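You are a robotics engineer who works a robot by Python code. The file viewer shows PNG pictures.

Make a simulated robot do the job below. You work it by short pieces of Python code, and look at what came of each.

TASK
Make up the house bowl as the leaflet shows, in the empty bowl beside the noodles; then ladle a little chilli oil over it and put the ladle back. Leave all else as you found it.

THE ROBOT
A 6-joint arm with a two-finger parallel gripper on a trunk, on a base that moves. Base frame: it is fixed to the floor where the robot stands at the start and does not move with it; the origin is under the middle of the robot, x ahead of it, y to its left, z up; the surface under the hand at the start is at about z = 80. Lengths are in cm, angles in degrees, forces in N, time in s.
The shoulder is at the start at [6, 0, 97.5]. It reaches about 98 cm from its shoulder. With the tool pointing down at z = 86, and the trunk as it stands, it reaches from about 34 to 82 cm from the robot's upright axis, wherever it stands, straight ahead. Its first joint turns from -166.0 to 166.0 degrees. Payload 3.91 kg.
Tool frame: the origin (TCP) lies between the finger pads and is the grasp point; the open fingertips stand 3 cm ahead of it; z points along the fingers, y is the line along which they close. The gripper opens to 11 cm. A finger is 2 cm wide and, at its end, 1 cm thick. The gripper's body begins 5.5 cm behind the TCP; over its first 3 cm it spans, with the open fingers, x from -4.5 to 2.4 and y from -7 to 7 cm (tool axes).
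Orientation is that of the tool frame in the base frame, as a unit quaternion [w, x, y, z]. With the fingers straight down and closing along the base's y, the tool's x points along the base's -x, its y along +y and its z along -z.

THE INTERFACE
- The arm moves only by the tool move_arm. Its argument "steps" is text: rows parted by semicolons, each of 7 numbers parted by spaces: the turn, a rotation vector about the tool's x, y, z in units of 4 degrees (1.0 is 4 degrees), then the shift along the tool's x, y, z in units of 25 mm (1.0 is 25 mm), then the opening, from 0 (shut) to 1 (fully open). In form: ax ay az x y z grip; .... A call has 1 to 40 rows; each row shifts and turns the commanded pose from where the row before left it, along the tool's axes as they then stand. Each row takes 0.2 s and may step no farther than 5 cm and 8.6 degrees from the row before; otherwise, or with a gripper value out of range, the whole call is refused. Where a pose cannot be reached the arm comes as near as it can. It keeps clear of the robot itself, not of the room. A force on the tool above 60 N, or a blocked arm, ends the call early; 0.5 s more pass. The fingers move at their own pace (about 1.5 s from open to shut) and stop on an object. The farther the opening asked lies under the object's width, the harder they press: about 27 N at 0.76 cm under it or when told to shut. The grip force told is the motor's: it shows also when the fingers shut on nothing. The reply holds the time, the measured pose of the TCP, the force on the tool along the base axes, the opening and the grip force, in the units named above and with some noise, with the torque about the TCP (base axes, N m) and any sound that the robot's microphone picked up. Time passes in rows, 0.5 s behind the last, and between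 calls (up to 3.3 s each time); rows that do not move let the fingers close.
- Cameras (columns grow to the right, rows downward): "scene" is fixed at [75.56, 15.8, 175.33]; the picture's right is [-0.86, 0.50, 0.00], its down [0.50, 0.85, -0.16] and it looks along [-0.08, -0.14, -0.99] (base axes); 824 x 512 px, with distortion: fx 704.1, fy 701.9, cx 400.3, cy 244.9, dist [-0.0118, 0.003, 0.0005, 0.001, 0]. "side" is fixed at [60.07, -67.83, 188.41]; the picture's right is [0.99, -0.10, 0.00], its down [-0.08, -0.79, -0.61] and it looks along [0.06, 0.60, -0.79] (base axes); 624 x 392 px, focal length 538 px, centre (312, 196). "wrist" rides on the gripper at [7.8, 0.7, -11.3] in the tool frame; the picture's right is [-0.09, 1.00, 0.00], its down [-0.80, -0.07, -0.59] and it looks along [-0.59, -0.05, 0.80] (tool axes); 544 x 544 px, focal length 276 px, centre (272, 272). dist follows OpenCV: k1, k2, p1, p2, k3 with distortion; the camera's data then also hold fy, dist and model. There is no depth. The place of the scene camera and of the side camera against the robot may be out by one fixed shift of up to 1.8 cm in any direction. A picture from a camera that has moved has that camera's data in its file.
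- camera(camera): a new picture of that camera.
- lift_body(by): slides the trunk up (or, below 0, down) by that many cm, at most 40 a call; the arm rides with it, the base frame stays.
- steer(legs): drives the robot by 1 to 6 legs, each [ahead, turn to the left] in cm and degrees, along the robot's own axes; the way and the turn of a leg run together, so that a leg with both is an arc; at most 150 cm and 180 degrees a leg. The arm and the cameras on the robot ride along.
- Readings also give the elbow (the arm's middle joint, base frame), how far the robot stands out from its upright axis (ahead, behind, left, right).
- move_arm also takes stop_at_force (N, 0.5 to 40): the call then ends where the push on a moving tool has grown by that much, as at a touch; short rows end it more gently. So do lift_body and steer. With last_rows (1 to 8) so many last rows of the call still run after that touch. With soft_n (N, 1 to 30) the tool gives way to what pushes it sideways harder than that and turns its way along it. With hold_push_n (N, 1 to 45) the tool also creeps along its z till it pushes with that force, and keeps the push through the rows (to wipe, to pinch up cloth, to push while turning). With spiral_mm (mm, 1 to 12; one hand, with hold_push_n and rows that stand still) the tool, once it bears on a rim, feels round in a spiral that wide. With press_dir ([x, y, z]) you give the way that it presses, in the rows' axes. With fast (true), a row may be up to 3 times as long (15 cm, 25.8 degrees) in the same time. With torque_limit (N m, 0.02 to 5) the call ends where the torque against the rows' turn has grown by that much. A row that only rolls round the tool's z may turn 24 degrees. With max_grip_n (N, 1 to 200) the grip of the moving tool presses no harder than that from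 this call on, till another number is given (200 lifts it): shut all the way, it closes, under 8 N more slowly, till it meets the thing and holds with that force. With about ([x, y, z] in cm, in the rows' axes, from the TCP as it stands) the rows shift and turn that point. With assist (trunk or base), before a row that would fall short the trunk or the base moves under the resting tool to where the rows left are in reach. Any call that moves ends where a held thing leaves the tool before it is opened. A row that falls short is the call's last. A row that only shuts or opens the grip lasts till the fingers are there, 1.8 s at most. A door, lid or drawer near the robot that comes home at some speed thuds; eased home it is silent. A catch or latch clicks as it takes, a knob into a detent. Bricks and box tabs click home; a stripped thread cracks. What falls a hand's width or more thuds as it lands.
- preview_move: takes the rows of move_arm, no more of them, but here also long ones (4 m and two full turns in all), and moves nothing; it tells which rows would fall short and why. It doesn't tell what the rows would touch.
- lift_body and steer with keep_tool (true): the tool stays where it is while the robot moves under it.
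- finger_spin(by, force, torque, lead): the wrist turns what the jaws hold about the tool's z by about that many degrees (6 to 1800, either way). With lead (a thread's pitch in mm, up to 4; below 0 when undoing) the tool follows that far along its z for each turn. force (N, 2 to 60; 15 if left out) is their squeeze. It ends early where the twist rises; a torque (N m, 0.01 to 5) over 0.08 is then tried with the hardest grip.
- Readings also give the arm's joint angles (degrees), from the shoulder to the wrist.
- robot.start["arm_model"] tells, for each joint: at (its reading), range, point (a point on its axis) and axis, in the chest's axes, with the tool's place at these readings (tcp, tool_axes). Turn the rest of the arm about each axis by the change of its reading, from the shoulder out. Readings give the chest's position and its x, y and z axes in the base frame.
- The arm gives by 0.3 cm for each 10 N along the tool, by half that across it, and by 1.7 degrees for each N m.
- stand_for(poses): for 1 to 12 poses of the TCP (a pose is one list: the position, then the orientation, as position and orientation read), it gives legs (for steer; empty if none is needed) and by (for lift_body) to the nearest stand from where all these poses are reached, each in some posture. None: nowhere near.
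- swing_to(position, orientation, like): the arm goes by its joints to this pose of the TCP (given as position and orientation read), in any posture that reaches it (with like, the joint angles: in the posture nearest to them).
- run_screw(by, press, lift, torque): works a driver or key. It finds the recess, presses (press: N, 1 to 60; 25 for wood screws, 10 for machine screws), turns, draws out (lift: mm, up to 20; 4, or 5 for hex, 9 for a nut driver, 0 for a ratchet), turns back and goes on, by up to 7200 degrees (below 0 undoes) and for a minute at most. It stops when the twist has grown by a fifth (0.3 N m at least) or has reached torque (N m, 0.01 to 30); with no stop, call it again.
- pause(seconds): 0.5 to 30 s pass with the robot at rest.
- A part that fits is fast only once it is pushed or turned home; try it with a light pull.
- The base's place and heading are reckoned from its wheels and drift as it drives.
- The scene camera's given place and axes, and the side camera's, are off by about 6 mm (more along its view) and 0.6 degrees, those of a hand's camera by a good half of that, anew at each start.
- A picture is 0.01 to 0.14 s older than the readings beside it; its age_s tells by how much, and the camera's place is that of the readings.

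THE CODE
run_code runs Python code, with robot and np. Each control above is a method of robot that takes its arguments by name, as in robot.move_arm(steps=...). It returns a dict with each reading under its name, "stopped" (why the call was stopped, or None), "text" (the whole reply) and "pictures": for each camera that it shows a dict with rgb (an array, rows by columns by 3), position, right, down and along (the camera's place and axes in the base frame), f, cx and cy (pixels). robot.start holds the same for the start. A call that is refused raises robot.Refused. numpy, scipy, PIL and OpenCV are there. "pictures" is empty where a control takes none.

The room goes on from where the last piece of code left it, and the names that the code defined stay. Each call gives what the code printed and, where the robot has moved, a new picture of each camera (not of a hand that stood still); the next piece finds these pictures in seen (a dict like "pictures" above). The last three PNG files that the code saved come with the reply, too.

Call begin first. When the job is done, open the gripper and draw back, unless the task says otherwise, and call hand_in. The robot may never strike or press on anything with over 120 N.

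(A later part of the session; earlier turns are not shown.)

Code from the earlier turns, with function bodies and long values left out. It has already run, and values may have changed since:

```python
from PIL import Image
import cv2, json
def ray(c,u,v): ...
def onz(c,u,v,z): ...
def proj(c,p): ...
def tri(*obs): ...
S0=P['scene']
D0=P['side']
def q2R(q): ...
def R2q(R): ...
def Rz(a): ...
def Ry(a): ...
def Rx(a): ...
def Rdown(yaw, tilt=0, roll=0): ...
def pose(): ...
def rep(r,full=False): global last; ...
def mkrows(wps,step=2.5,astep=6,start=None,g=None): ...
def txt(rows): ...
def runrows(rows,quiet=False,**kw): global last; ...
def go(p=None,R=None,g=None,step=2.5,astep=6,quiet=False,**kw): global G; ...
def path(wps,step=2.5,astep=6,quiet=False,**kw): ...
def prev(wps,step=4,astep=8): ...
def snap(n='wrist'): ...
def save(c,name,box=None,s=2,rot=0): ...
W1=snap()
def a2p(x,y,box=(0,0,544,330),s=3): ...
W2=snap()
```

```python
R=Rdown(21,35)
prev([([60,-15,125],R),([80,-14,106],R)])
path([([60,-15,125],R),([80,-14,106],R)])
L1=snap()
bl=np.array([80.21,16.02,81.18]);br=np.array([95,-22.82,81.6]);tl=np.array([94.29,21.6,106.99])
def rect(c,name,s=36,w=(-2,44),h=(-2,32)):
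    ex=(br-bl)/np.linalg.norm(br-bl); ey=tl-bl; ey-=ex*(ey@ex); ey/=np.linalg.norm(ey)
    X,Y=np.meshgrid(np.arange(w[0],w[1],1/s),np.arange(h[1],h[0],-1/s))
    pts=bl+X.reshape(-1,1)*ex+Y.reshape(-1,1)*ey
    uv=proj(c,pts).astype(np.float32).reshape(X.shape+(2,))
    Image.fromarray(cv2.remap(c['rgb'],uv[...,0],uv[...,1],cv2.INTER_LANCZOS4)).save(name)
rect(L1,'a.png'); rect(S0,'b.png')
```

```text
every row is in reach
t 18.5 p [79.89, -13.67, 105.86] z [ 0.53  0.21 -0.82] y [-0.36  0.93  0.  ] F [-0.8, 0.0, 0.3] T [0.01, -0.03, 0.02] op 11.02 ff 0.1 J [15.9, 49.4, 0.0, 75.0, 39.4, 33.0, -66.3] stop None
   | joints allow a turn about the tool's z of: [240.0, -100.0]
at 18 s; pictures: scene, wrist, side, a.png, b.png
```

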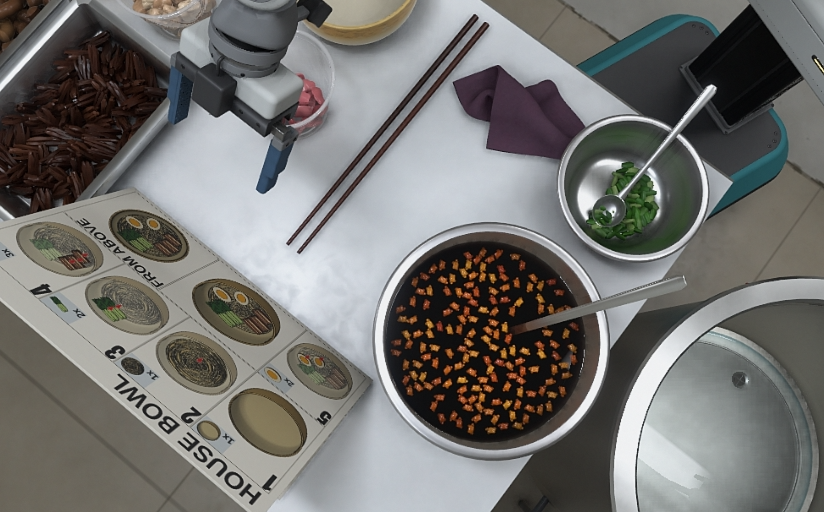

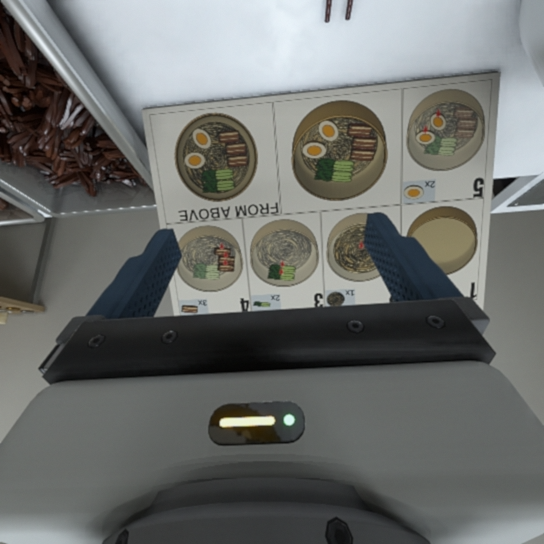

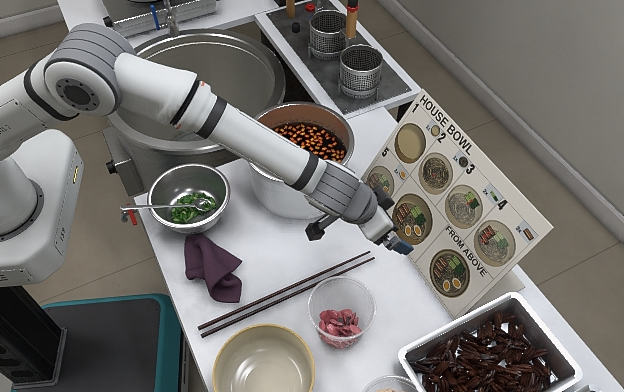

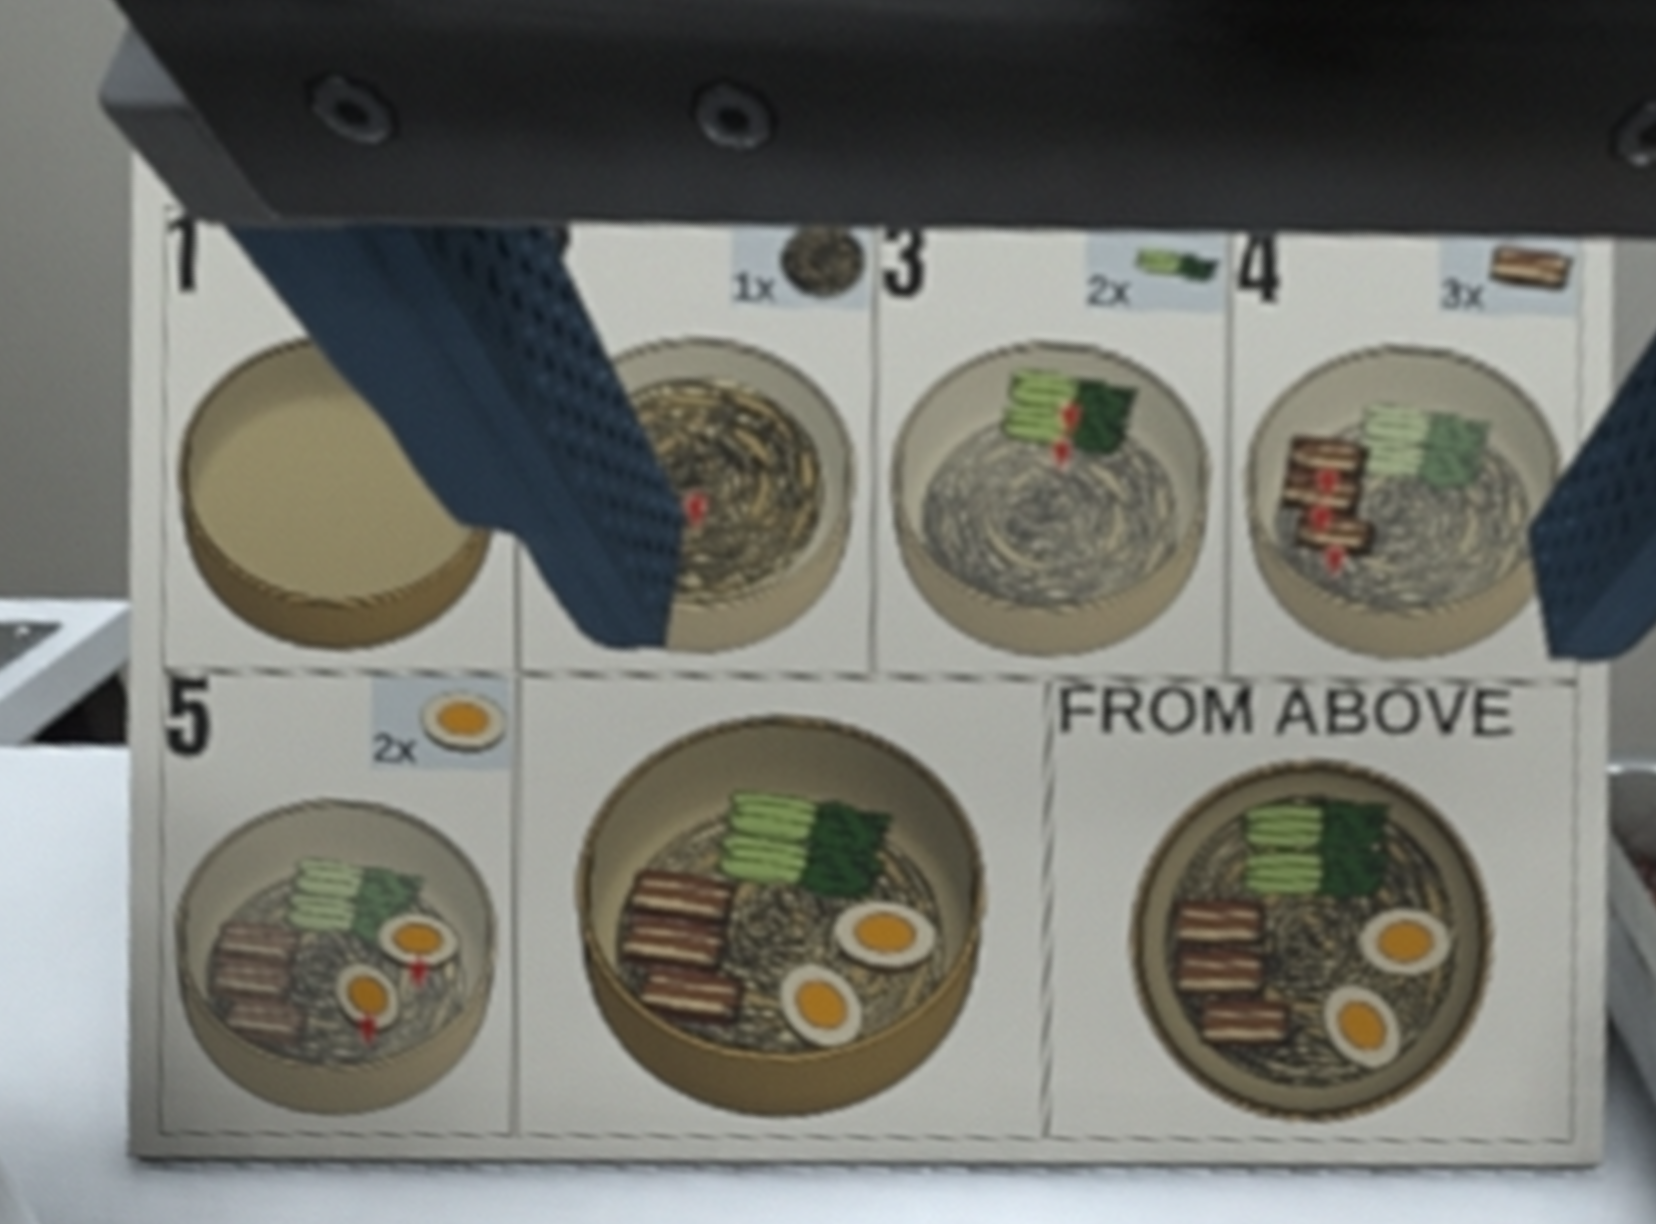

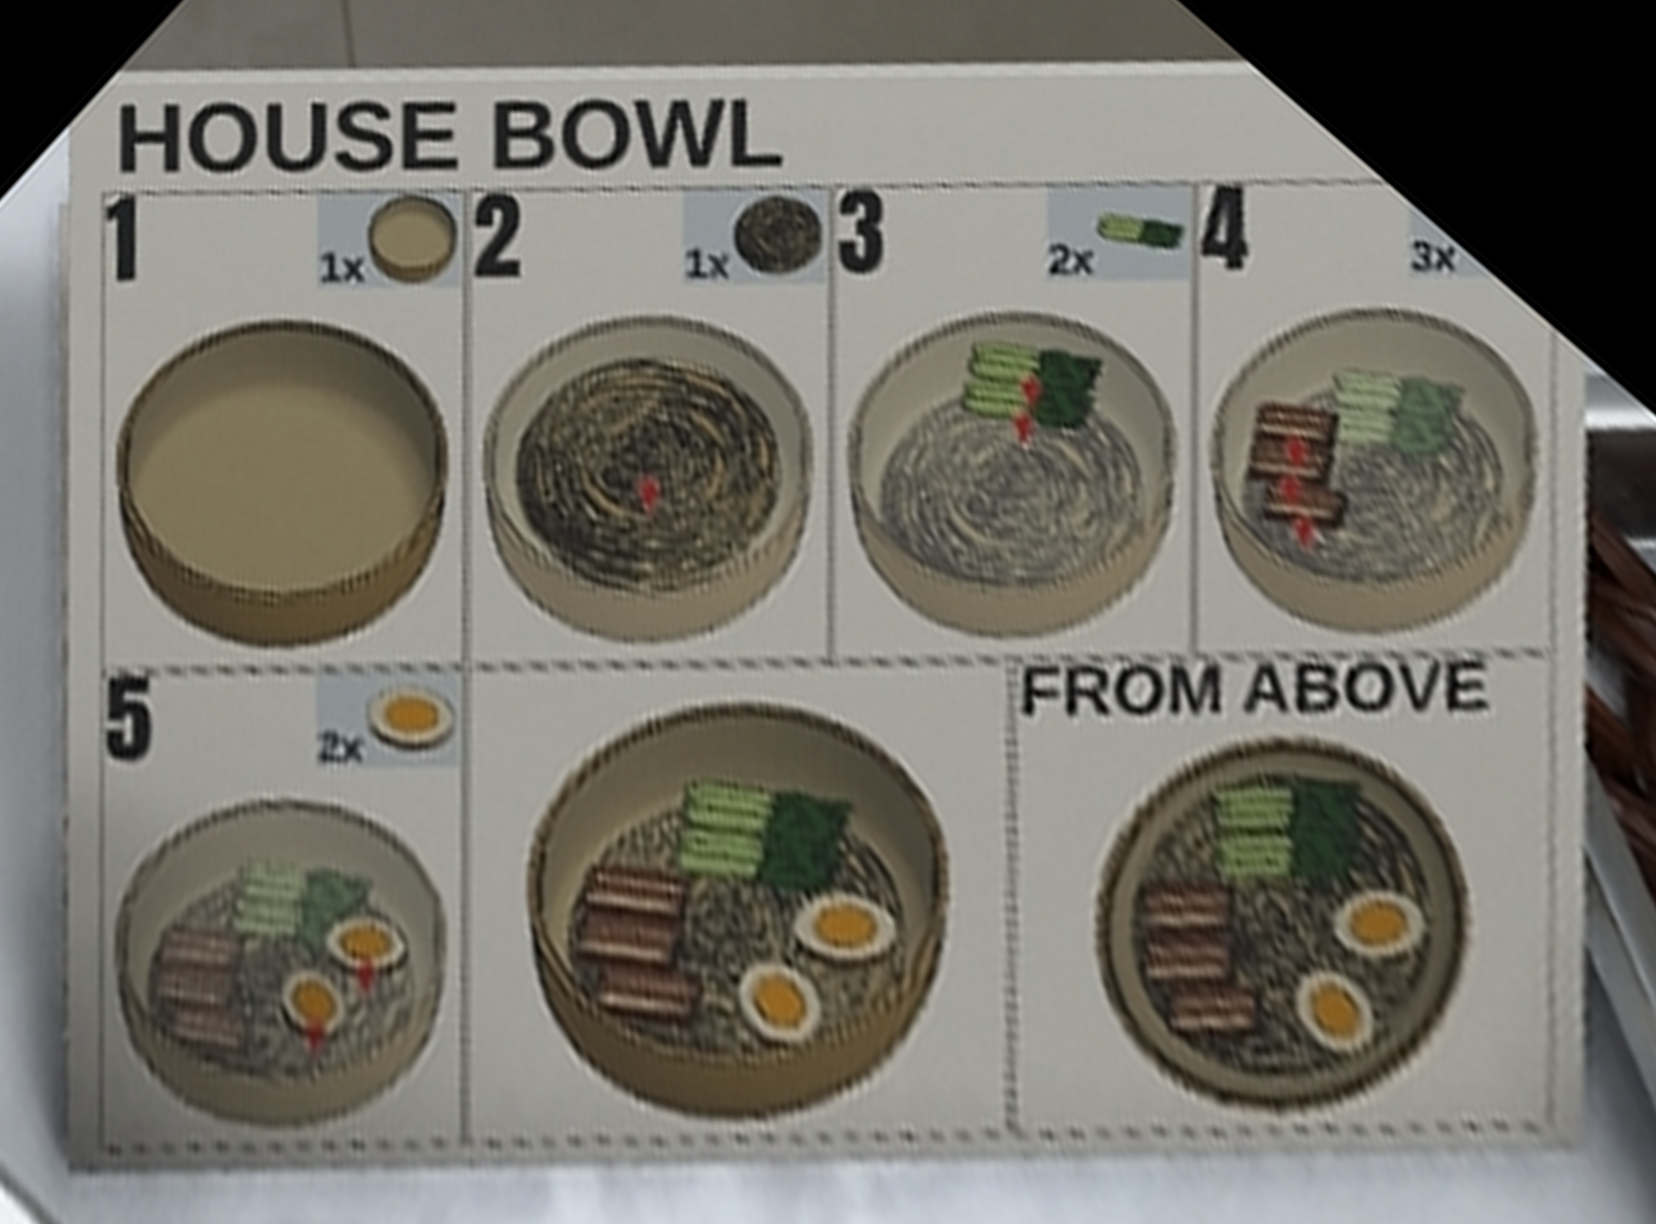

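```python
R=Rdown(15,30)
prev([([84,-15.5,99],R)])
go([84,-15.5,99],R,step=1.5)
L2=snap()
rect(L2,'a.png',s=90,w=(27,43),h=(-1,14))
```

```text
every row is in reach
t 20.2 p [84.0, -15.65, 99.04] z [ 0.48  0.14 -0.86] y [-0.27  0.96  0.  ] F [0.2, 0.0, -0.5] T [-0.01, 0.02, -0.02] op 11.02 ff 0.1 J [15.1, 61.9, 0.0, 59.7, 26.6, 34.9, -49.1] stop None
   | joints allow a turn about the tool's z of: [220.0, -120.0]
at 20 s; pictures: scene, wrist, side, a.png
```

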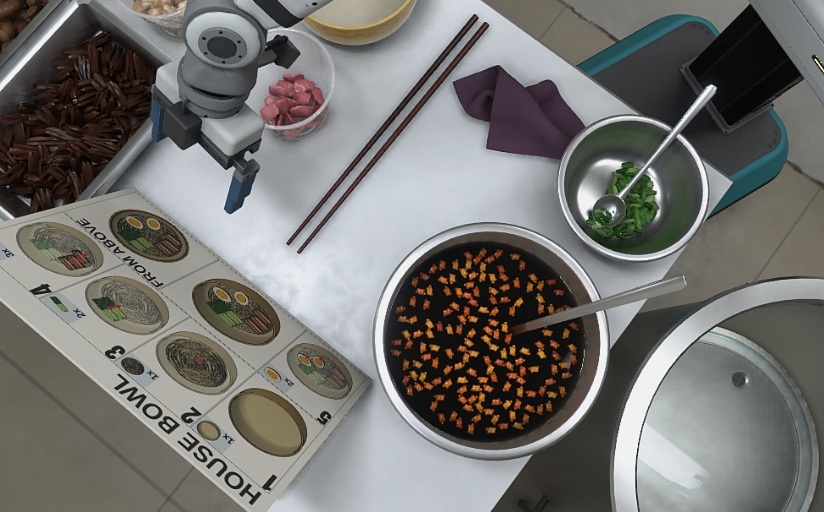

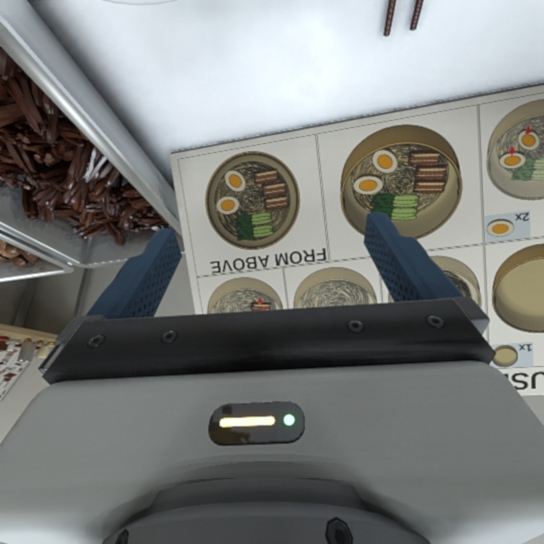

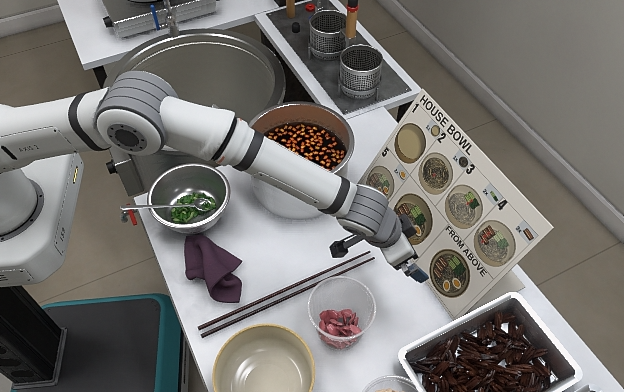

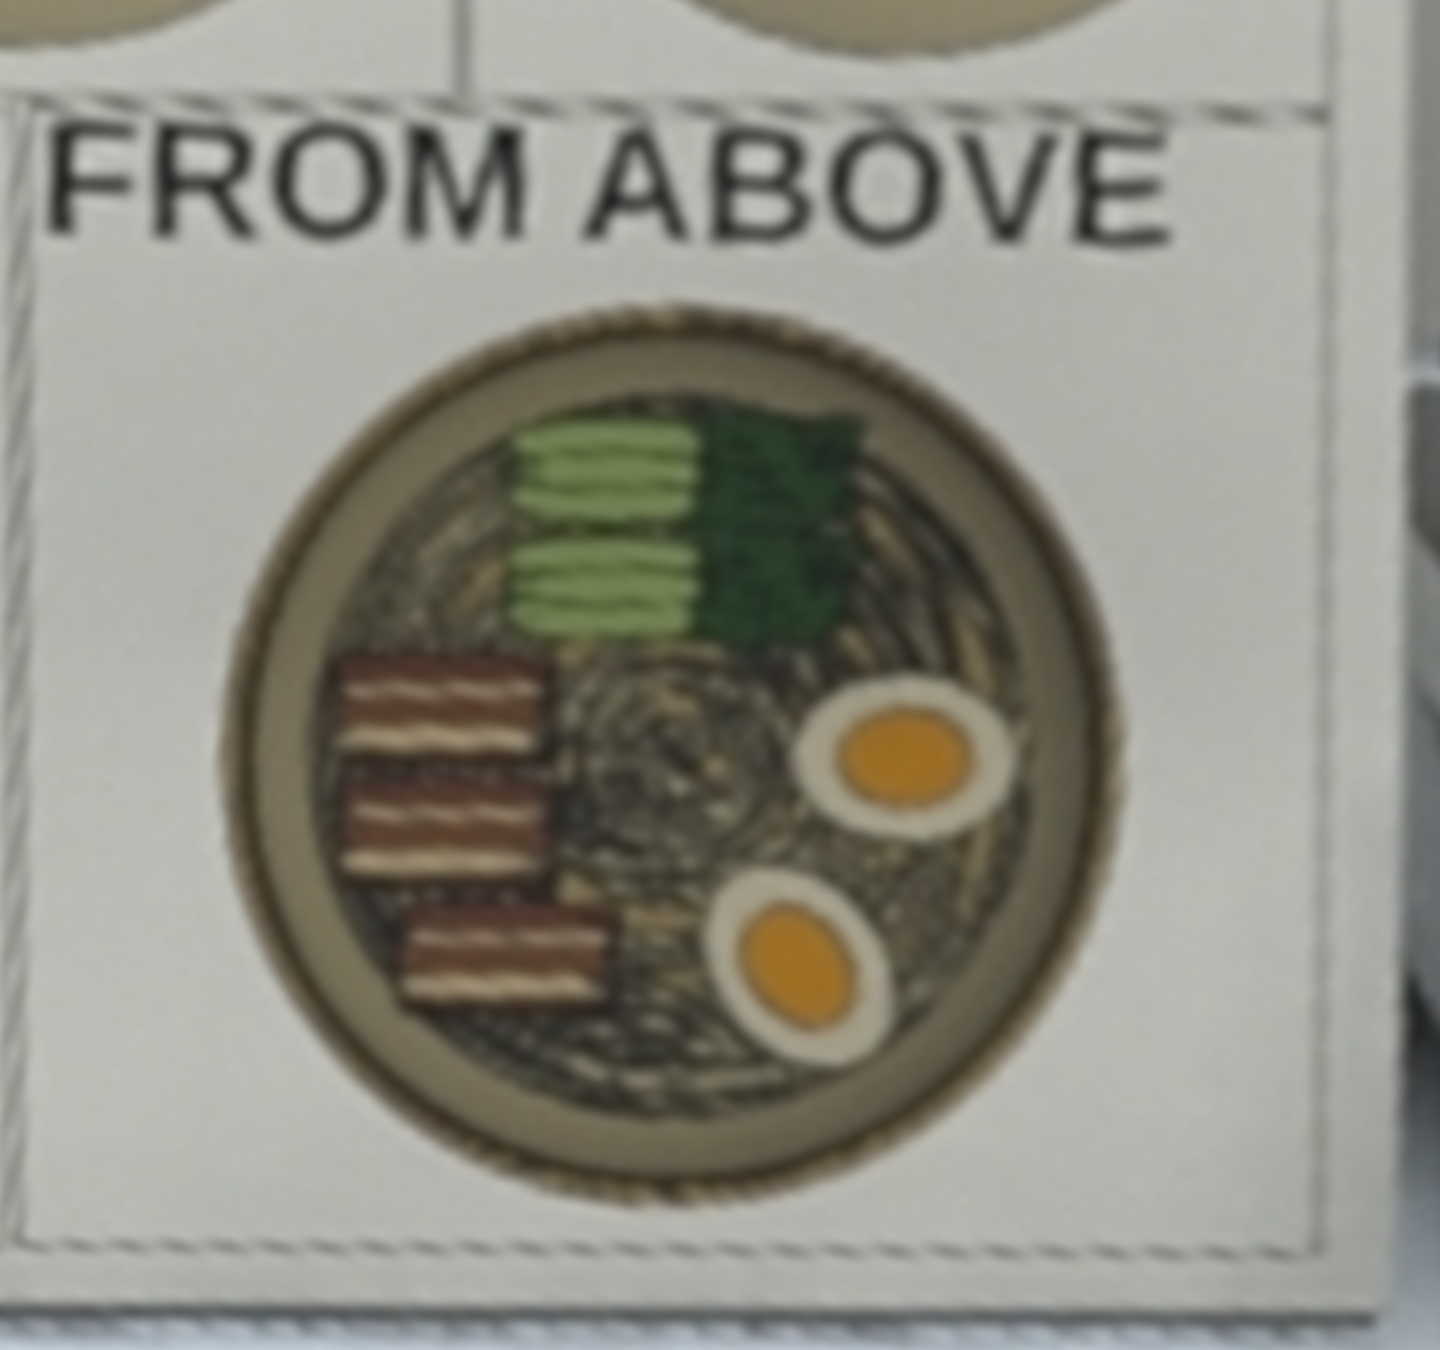

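```python
path([([72,-16,116],Rdown(10,20)),([52,-26,112],Rdown(-60,0))])
B1=snap()
go([57,-40,108],Rdown(-60,0))
B2=snap()
go([58,-46,104],Rdown(-30,5))
B3=snap()
for c,n in ((B1,'a.png'),(B2,'b.png'),(B3,'c.png')): save(c,n,(0,0,544,330),2.5,0)
```

```text
t 25.1 p [52.03, -25.66, 112.14] z [ 0. -0. -1.] y [0.87 0.49 0.  ] F [-0.1, 0.1, -1.1] T [0.03, 0.01, 0.03] op 11.02 ff 0.1 J [29.2, 25.8, 0.0, 101.1, 0.0, 53.1, 31.0] stop None
   | joints allow a turn about the tool's z of: [140.0, -200.0]
t 26.9 p [56.67, -40.0, 107.76] z [ 0.  0. -1.] y [0.87 0.5  0.  ] F [0.5, 0.5, -0.6] T [-0.01, 0.0, -0.01] op 11.02 ff 0.0 J [38.3, 44.3, 0.0, 75.6, 0.1, 60.1, 21.9] stop None
   | joints allow a turn about the tool's z of: [150.0, -190.0]
t 28.5 p [58.33, -46.16, 103.88] z [ 0.08 -0.04 -1.  ] y [0.5  0.87 0.  ] F [0.4, -0.5, -0.2] T [0.01, 0.03, 0.01] op 11.02 ff 0.0 J [41.7, 51.9, 0.0, 67.2, 1.2, 56.1, -12.3] stop None
   | joints allow a turn about the tool's z of: [180.0, -160.0]
at 29 s; pictures: scene, wrist, side, a.png, b.png, c.png
```

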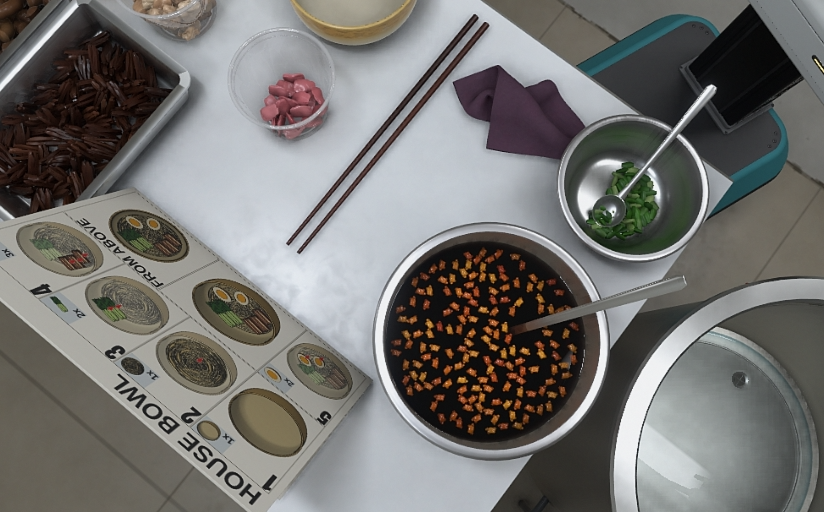

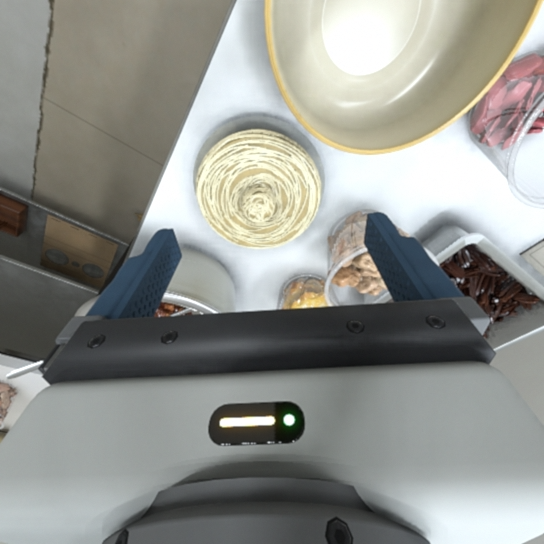

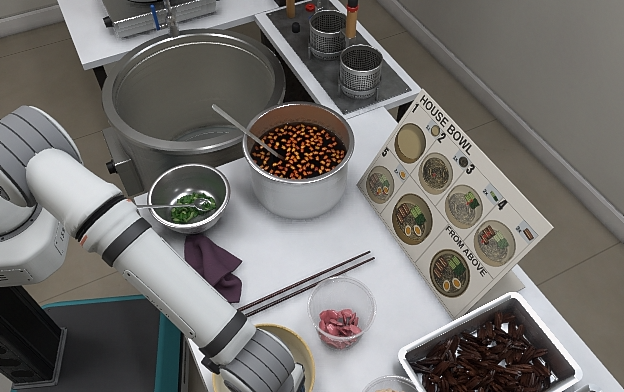

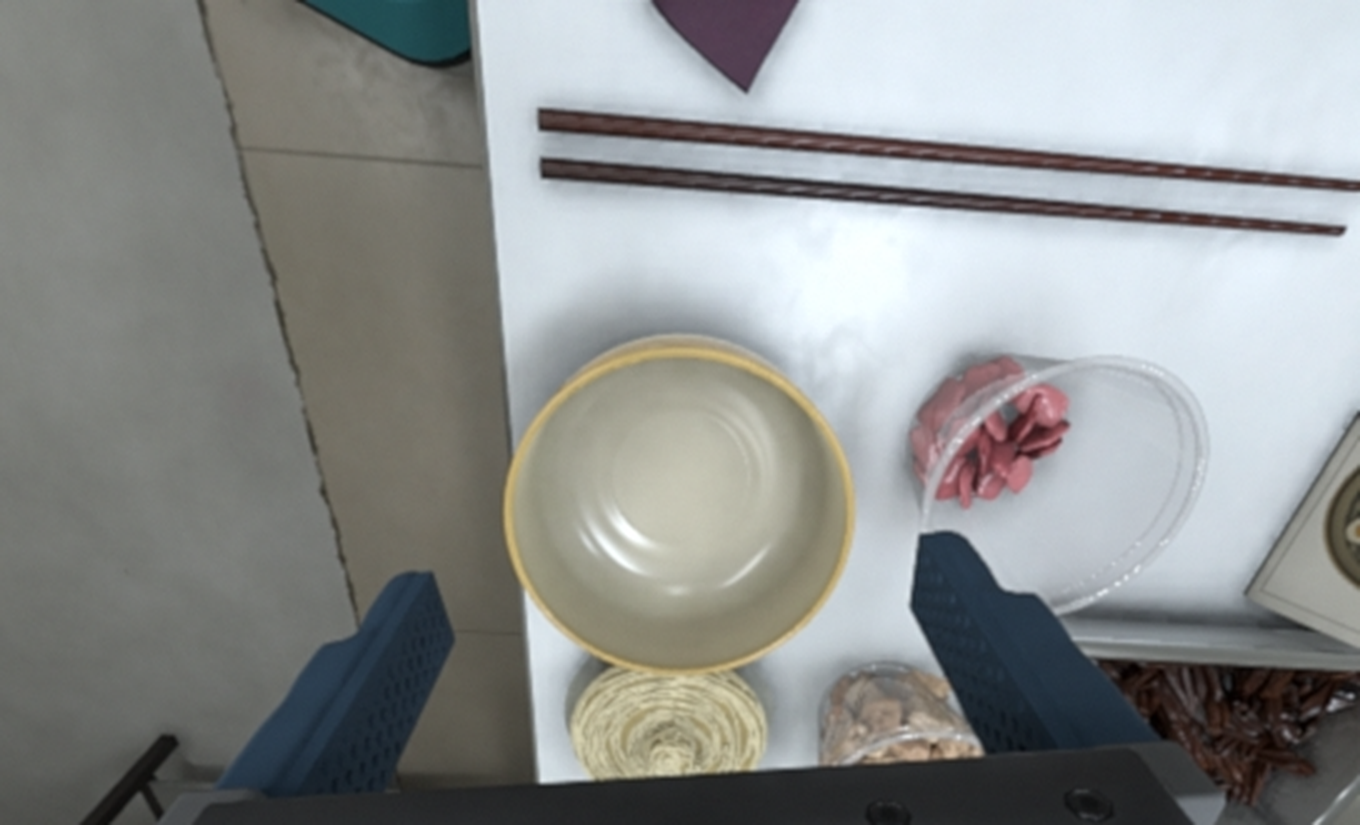

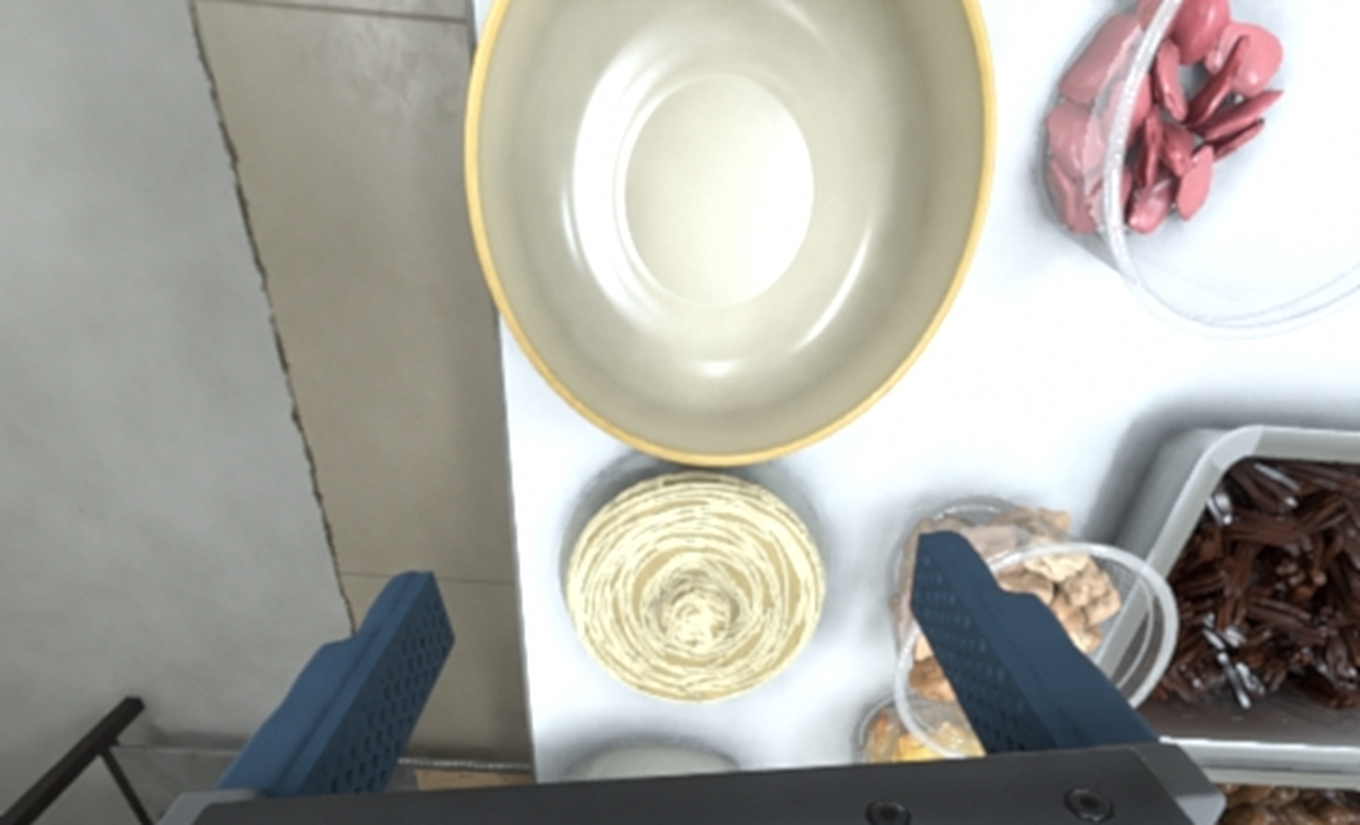

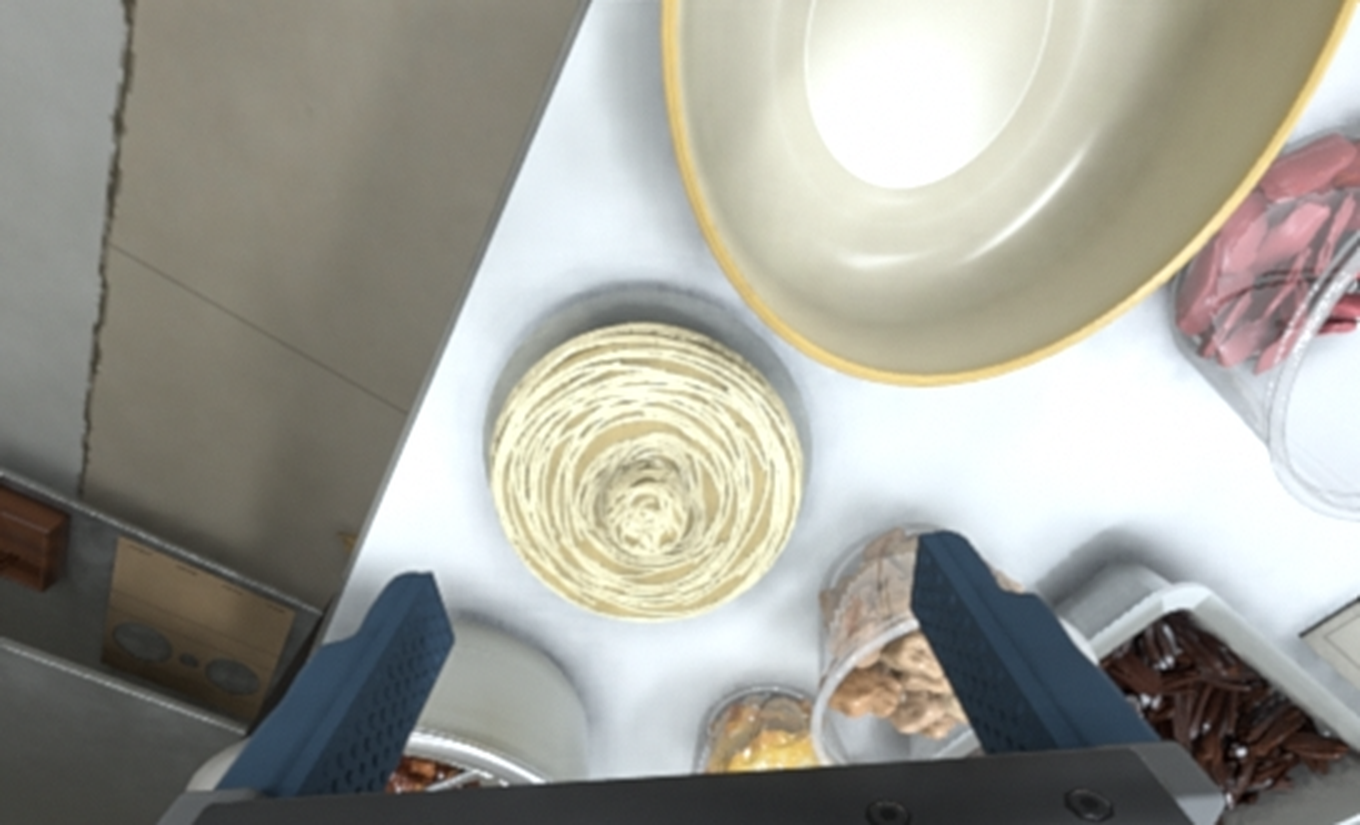

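```python
from scipy.optimize import least_squares
def fitcirc(obs,x0,fixz=None,fixr=None):
    def res(x):
        z=x[2] if fixz is None else fixz; r=x[3] if fixr is None else fixr
        out=[]
        for c,pts in obs:
            for u,v in pts:
                p=onz(c,u,v,z); out.append(np.hypot(p[0]-x[0],p[1]-x[1])-r)
        return np.array(out)
    s=least_squares(res,x0,loss='soft_l1',f_scale=0.1); return s.x,np.sqrt(np.mean(s.fun**2))
def sc(pts,s=2.5,o=(0,0)): return [((x+.5)/s-.5+o[0],(y+.5)/s-.5+o[1]) for x,y in pts]
def rimpts(c,guess,tol=0.9):
    hsv=cv2.cvtColor(c['rgb'],cv2.COLOR_RGB2HSV)
    m=(hsv[...,0]>15)&(hsv[...,0]<28)&(hsv[...,1]>95)&(hsv[...,2]>150)
    vs,us=np.nonzero(m); out=[]
    for u,v in zip(us,vs):
        if v>300: continue
        p=onz(c,u,v,guess[2])
        if abs(np.hypot(p[0]-guess[0],p[1]-guess[1])-guess[3])<tol: out.append((u,v))
    return out[::max(1,len(out)//120)]
obs=[(B1,sc([(508,510),(680,350),(851,510),(690,671),(560,400),(810,410),(565,625),(800,630)])),(B2,sc([(470,150),(990,130),(720,460),(530,360),(900,365)])),(B3,sc([(670,20),(740,280),(920,378),(1180,265),(1340,30)]))]
x,e=fitcirc(obs,[54,-32,88,10]);print(x,e)
obs=[(c,rimpts(c,x)) for c in (B1,B2,B3,W1)]
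print([len(o[1]) for o in obs]); bowl0,e=fitcirc(obs,x);print(bowl0,e)
print('floor',fitcirc([(B1,sc([(612,475),(750,475),(680,410),(680,540)])),(B2,sc([(625,190),(813,185),(720,73),(715,305)])),(B3,sc([(806,60),(900,188),(1050,30),(1000,138)]))],[54,-32,82,4]))
print('nest',fitcirc([(B1,sc([(570,725),(768,725)])),(B2,sc([(566,590),(825,590),(695,472),(695,701)])),(B3,sc([(490,470),(804,470),(645,322),(650,621)])),(W2,[a2p(*p) for p in [(500,840),(760,790),(650,660),(600,980)]]),(W1,[a2p(*p) for p in [(720,570),(912,565),(820,482)]])],[62,-51,82,7]))
def s1(x,y,s=2.5): return (x+.5)/s-.5,(y+.5)/s-.5
print('knob',tri((B1,*s1(670,755)),(B2,*s1(697,622)),(B3,*s1(648,520)),(W2,*a2p(620,795)),(W1,*a2p(812,535))))
print('chop',tri((B1,*s1(541,168)),(S0,476,16)))
```

```text
[ 55.45 -33.09  88.45   9.27] 0.1690493123325977
[114, 234, 129, 0]
[ 55.46 -33.14  88.18   9.32] 0.09450459938865892
floor (array([ 55.48, -32.98,  80.15,   4.4 ]), np.float64(0.1511539260307639))
nest (array([ 62.71, -50.99,  83.53,   7.6 ]), np.float64(0.1339803940961458))
knob (array([ 62.91, -51.03,  85.63]), array([0.52, 0.13, 0.27, 0.28, 0.39]))
chop (array([ 42.26, -20.91,  82.28]), array([0.52, 0.52]))
at 29 s; pictures: none, as the robot has not moved
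```

```python
path([([52,-38,120],Rdown(-50,0)),([25,-40,128],Rdown(-90,0)),([-10,-42,128],Rdown(-130,10))])
F1=snap()
go([-28,-28,128],Rdown(-175,10))
F2=snap()
save(F1,'a.png',(0,0,544,330),2,180);save(F2,'b.png',(0,0,544,330),2,180)
for px in [(680,15),(788,130),(775,180),(600,55)]: print(onz(S0,*px,25))
print(onz(D0,128,214,30),onz(D0,128,214,10))
```

```text
t 36.0 p [-10.1, -42.13, 128.45] z [-0.11 -0.14 -0.98] y [ 0.77 -0.64  0.  ] F [0.0, 0.6, -0.2] T [0.01, 0.0, -0.04] op 11.02 ff 0.0 J [109.4, 2.4, 0.0, 106.8, -3.8, 61.4, 22.0] stop None
   | joints allow a turn about the tool's z of: [150.0, -190.0]
t 38.4 p [-27.81, -28.04, 128.1] z [-0.18 -0.02 -0.98] y [ 0.09 -1.   -0.  ] F [-1.0, 0.4, 0.4] T [0.0, 0.01, -0.01] op 11.02 ff 0.1 J [137.4, 1.4, 0.0, 108.4, -7.0, 62.2, 40.3] stop None
   | joints allow a turn about the tool's z of: [130.0, -210.0]
[-19.53 -19.72  25.  ]
[-24.85  15.34  25.  ]
[-15.63  23.31  25.  ]
[  1.7  -20.75  25.  ]
[ 5.61 51.3  30.  ] [-1.26 66.34 10.  ]
at 38 s; pictures: scene, wrist, side, a.png, b.png
```

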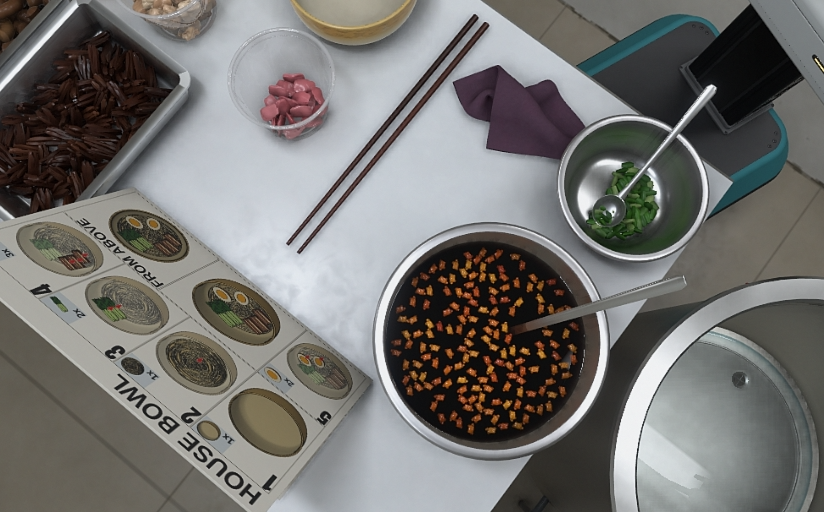

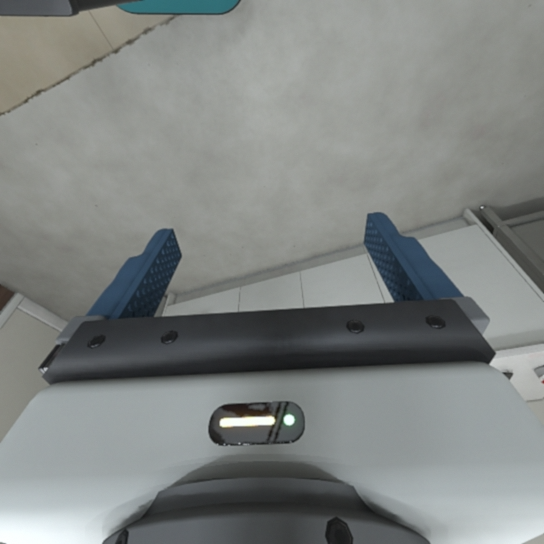

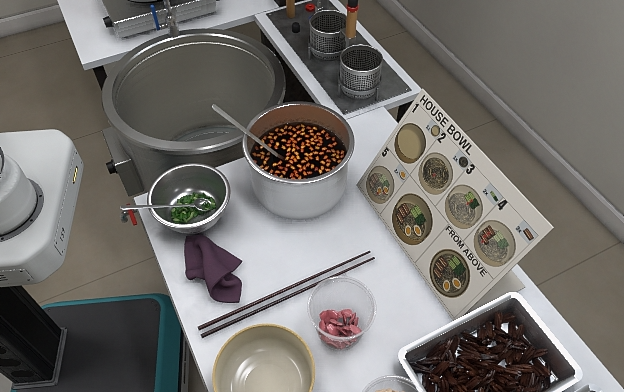

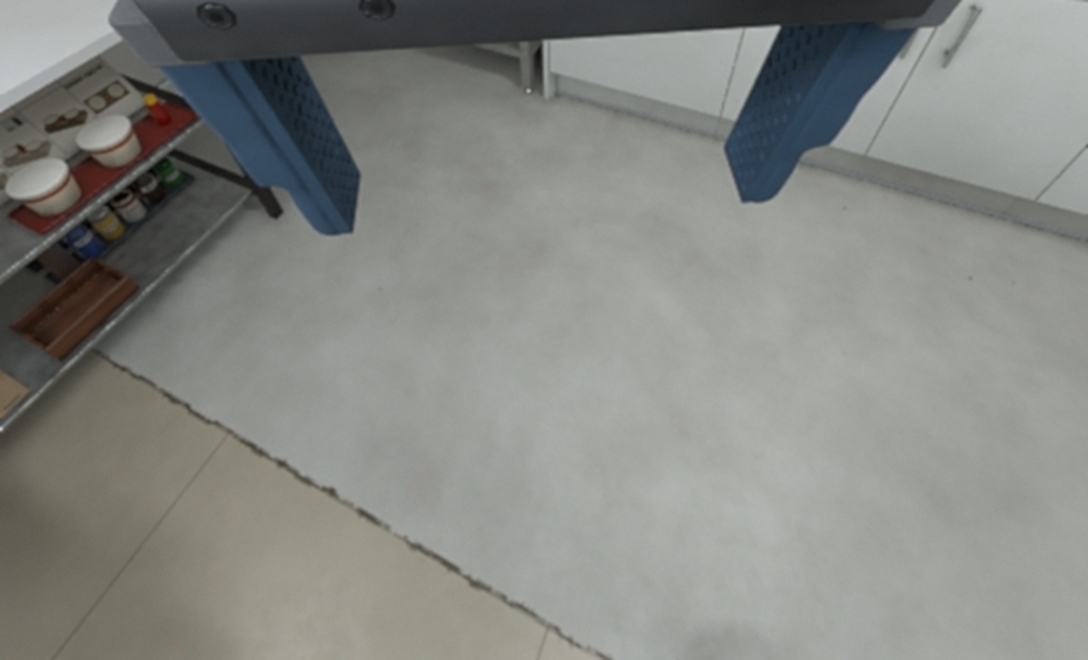

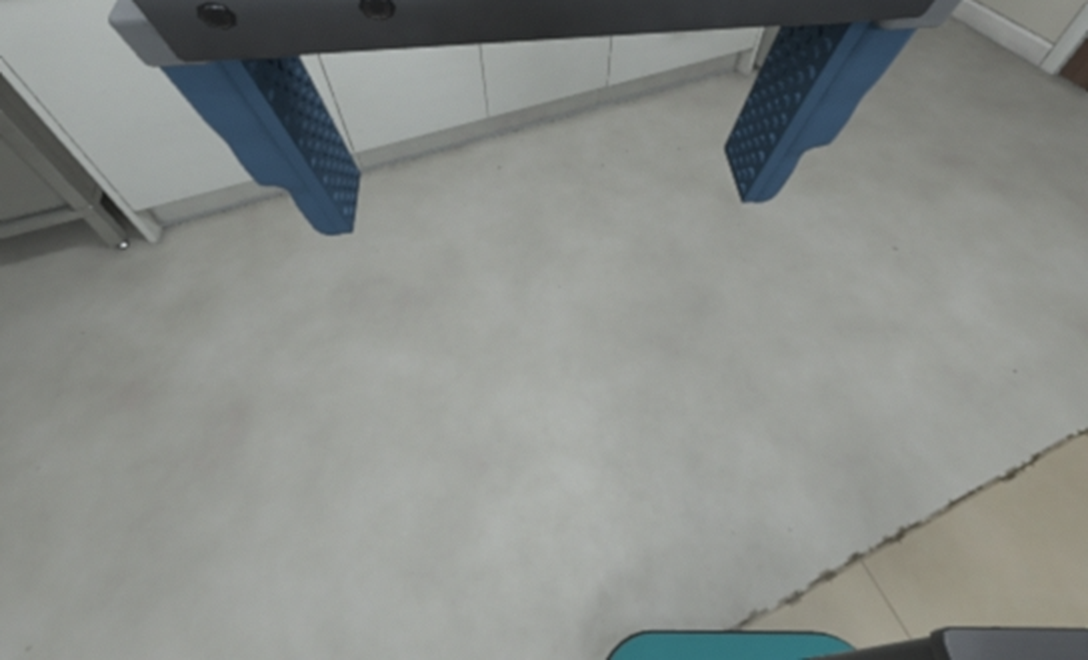

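```python
path([([-10,-42,128],Rdown(-120,0)),([25,-38,128],Rdown(-60,0)),([42,0,128],Rdown(0,0))])
rep(robot.steer(legs=[[-9,0],[0,-69],[86,0]]),True)
```

```text
t 47.6 p [42.0, -0.18, 127.95] z [-0. -0. -1.] y [ 0.01  1.   -0.  ] F [-0.4, -0.2, -0.5] T [0.0, -0.02, 0.0] op 11.02 ff 0.0 J [0.2, -5.4, 0.0, 115.4, -0.2, 70.0, 0.2] stop None
   | joints allow a turn about the tool's z of: [170.0, -170.0]
t 57.4 p [35.36, -119.73, 127.98] z [ 0.  0. -1.] y [0.94 0.34 0.  ] F [0.1, 0.9, 0.1] T [0.0, 0.0, -0.01] op 11.02 ff 0.0 J [0.3, -5.4, 0.0, 115.5, 0.2, 70.0, 0.0] stop None
   | time_s: 57.4
   | position: [35.36, -119.73, 127.98]
   | orientation: [0.0, 0.573, 0.82, 0.002]
   | wrist_force: [0.1, 0.9, 0.1]
   | torque: [0.0, 0.0, -0.01]
   | opening: 11.02
   | finger_force: 0.0
   | joint angles: [0.3, -5.4, 0.0, 115.5, 0.2, 70.0, 0.0]
   | elbow: [23.07, -86.01, 157.54]
   | trunk travel left (down, up): [-59.9, 1.1]
   | robot x, y, heading: [20.85, -80.19, -69.4]
   | stands out: [46.5, 26.0, 26.8, 26.3]
   | chest position: [20.81, -80.41, 117.34]
   | chest axes: [[0.3486, -0.9373, 0.0004], [0.9373, 0.3486, 0.0], [-0.0001, 0.0004, 1.0]]
at 57 s; pictures: scene, wrist, side
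```

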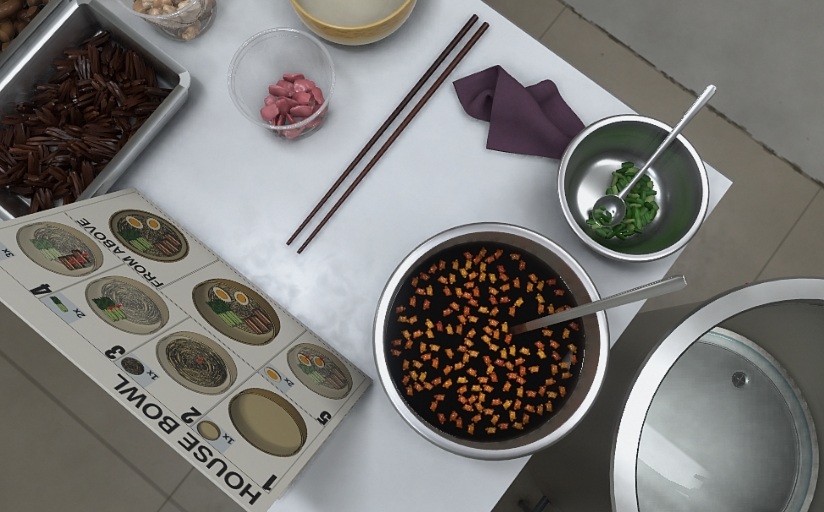

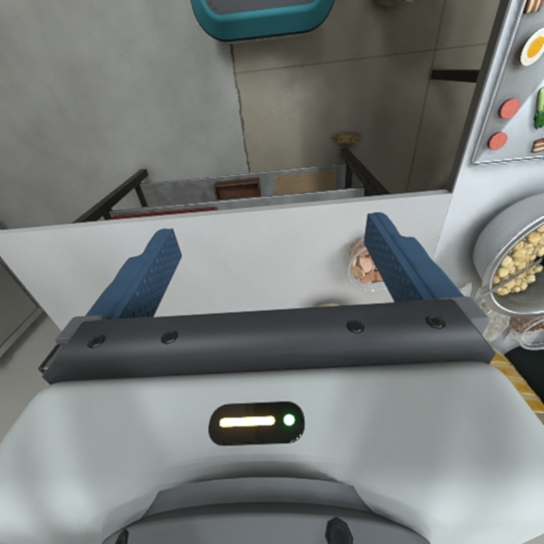

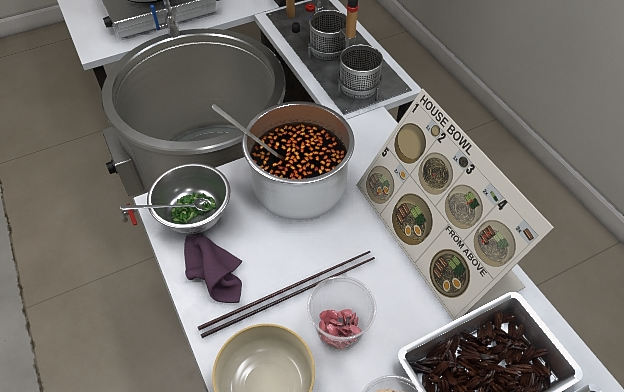

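```python
TH=21.0
def T(u,v,z): return Rz(TH)@np.array([u,v,z],float)
def iT(p): return Rz(-TH)@np.array(p,float)
print('robot',iT([20.85,-80.19,0]))
go(T(40,-120,118),Rdown(TH,0))
T1=snap()
go(T(40,-122,104),Rdown(TH,0))
T2=snap()
def ortho(c,name,z,u=(25,52),v=(-140,-100),s=30,grid=True,marks=()):
    # picture seen from the robot: up = +u, right = -v
    V,U=np.meshgrid(np.arange(v[1],v[0],-1/s),np.arange(u[1],u[0],-1/s))
    pts=np.stack([U.ravel(),V.ravel(),np.full(U.size,z)],1)@Rz(TH).T
    uv=proj(c,pts).astype(np.float32).reshape(U.shape+(2,))
    im=cv2.remap(c['rgb'],uv[...,0],uv[...,1],cv2.INTER_CUBIC)
    if grid:
        for a in range(int(np.ceil(u[0])),int(u[1])+1):
            y=int((u[1]-a)*s); cv2.line(im,(0,y),(12,y),(255,0,0),1)
            if a%2==0: cv2.putText(im,str(a),(14,y+5),0,0.5,(255,0,0),1)
        for b in range(int(np.ceil(v[0])),int(v[1])+1):
            x=int((v[1]-b)*s); cv2.line(im,(x,0),(x,12),(255,0,0),1)
            if b%2==0: cv2.putText(im,str(b),(x-20,28),0,0.5,(255,0,0),1)
    for a,b in marks:
        cv2.drawMarker(im,(int((v[1]-b)*s),int((u[1]-a)*s)),(0,0,255),0,14,1)
    if name: Image.fromarray(im).save(name)
    return im
ortho(T1,'a.png',81.5);ortho(T2,'b.png',81.5);
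```

```text
robot [ -9.27 -82.34   0.  ]
t 62.1 p [80.25, -97.73, 117.82] z [ 0. -0. -1.] y [-0.36  0.93 -0.  ] F [-0.2, -0.1, -0.1] T [-0.02, 0.0, -0.01] op 11.02 ff 0.1 J [-58.1, 29.9, 0.0, 84.3, -0.1, 65.6, -32.6] stop None
   | joints allow a turn about the tool's z of: [200.0, -140.0]
t 63.8 p [81.06, -99.59, 104.24] z [-0.01  0.01 -1.  ] y [-0.36  0.93  0.01] F [0.5, -1.0, 0.2] T [-0.01, 0.0, -0.02] op 11.02 ff 0.0 J [-56.4, 40.5, 0.0, 89.0, 0.2, 50.9, -34.3] stop None
   | joints allow a turn about the tool's z of: [200.0, -130.0]
at 64 s; pictures: scene, wrist, side, a.png, b.png
```

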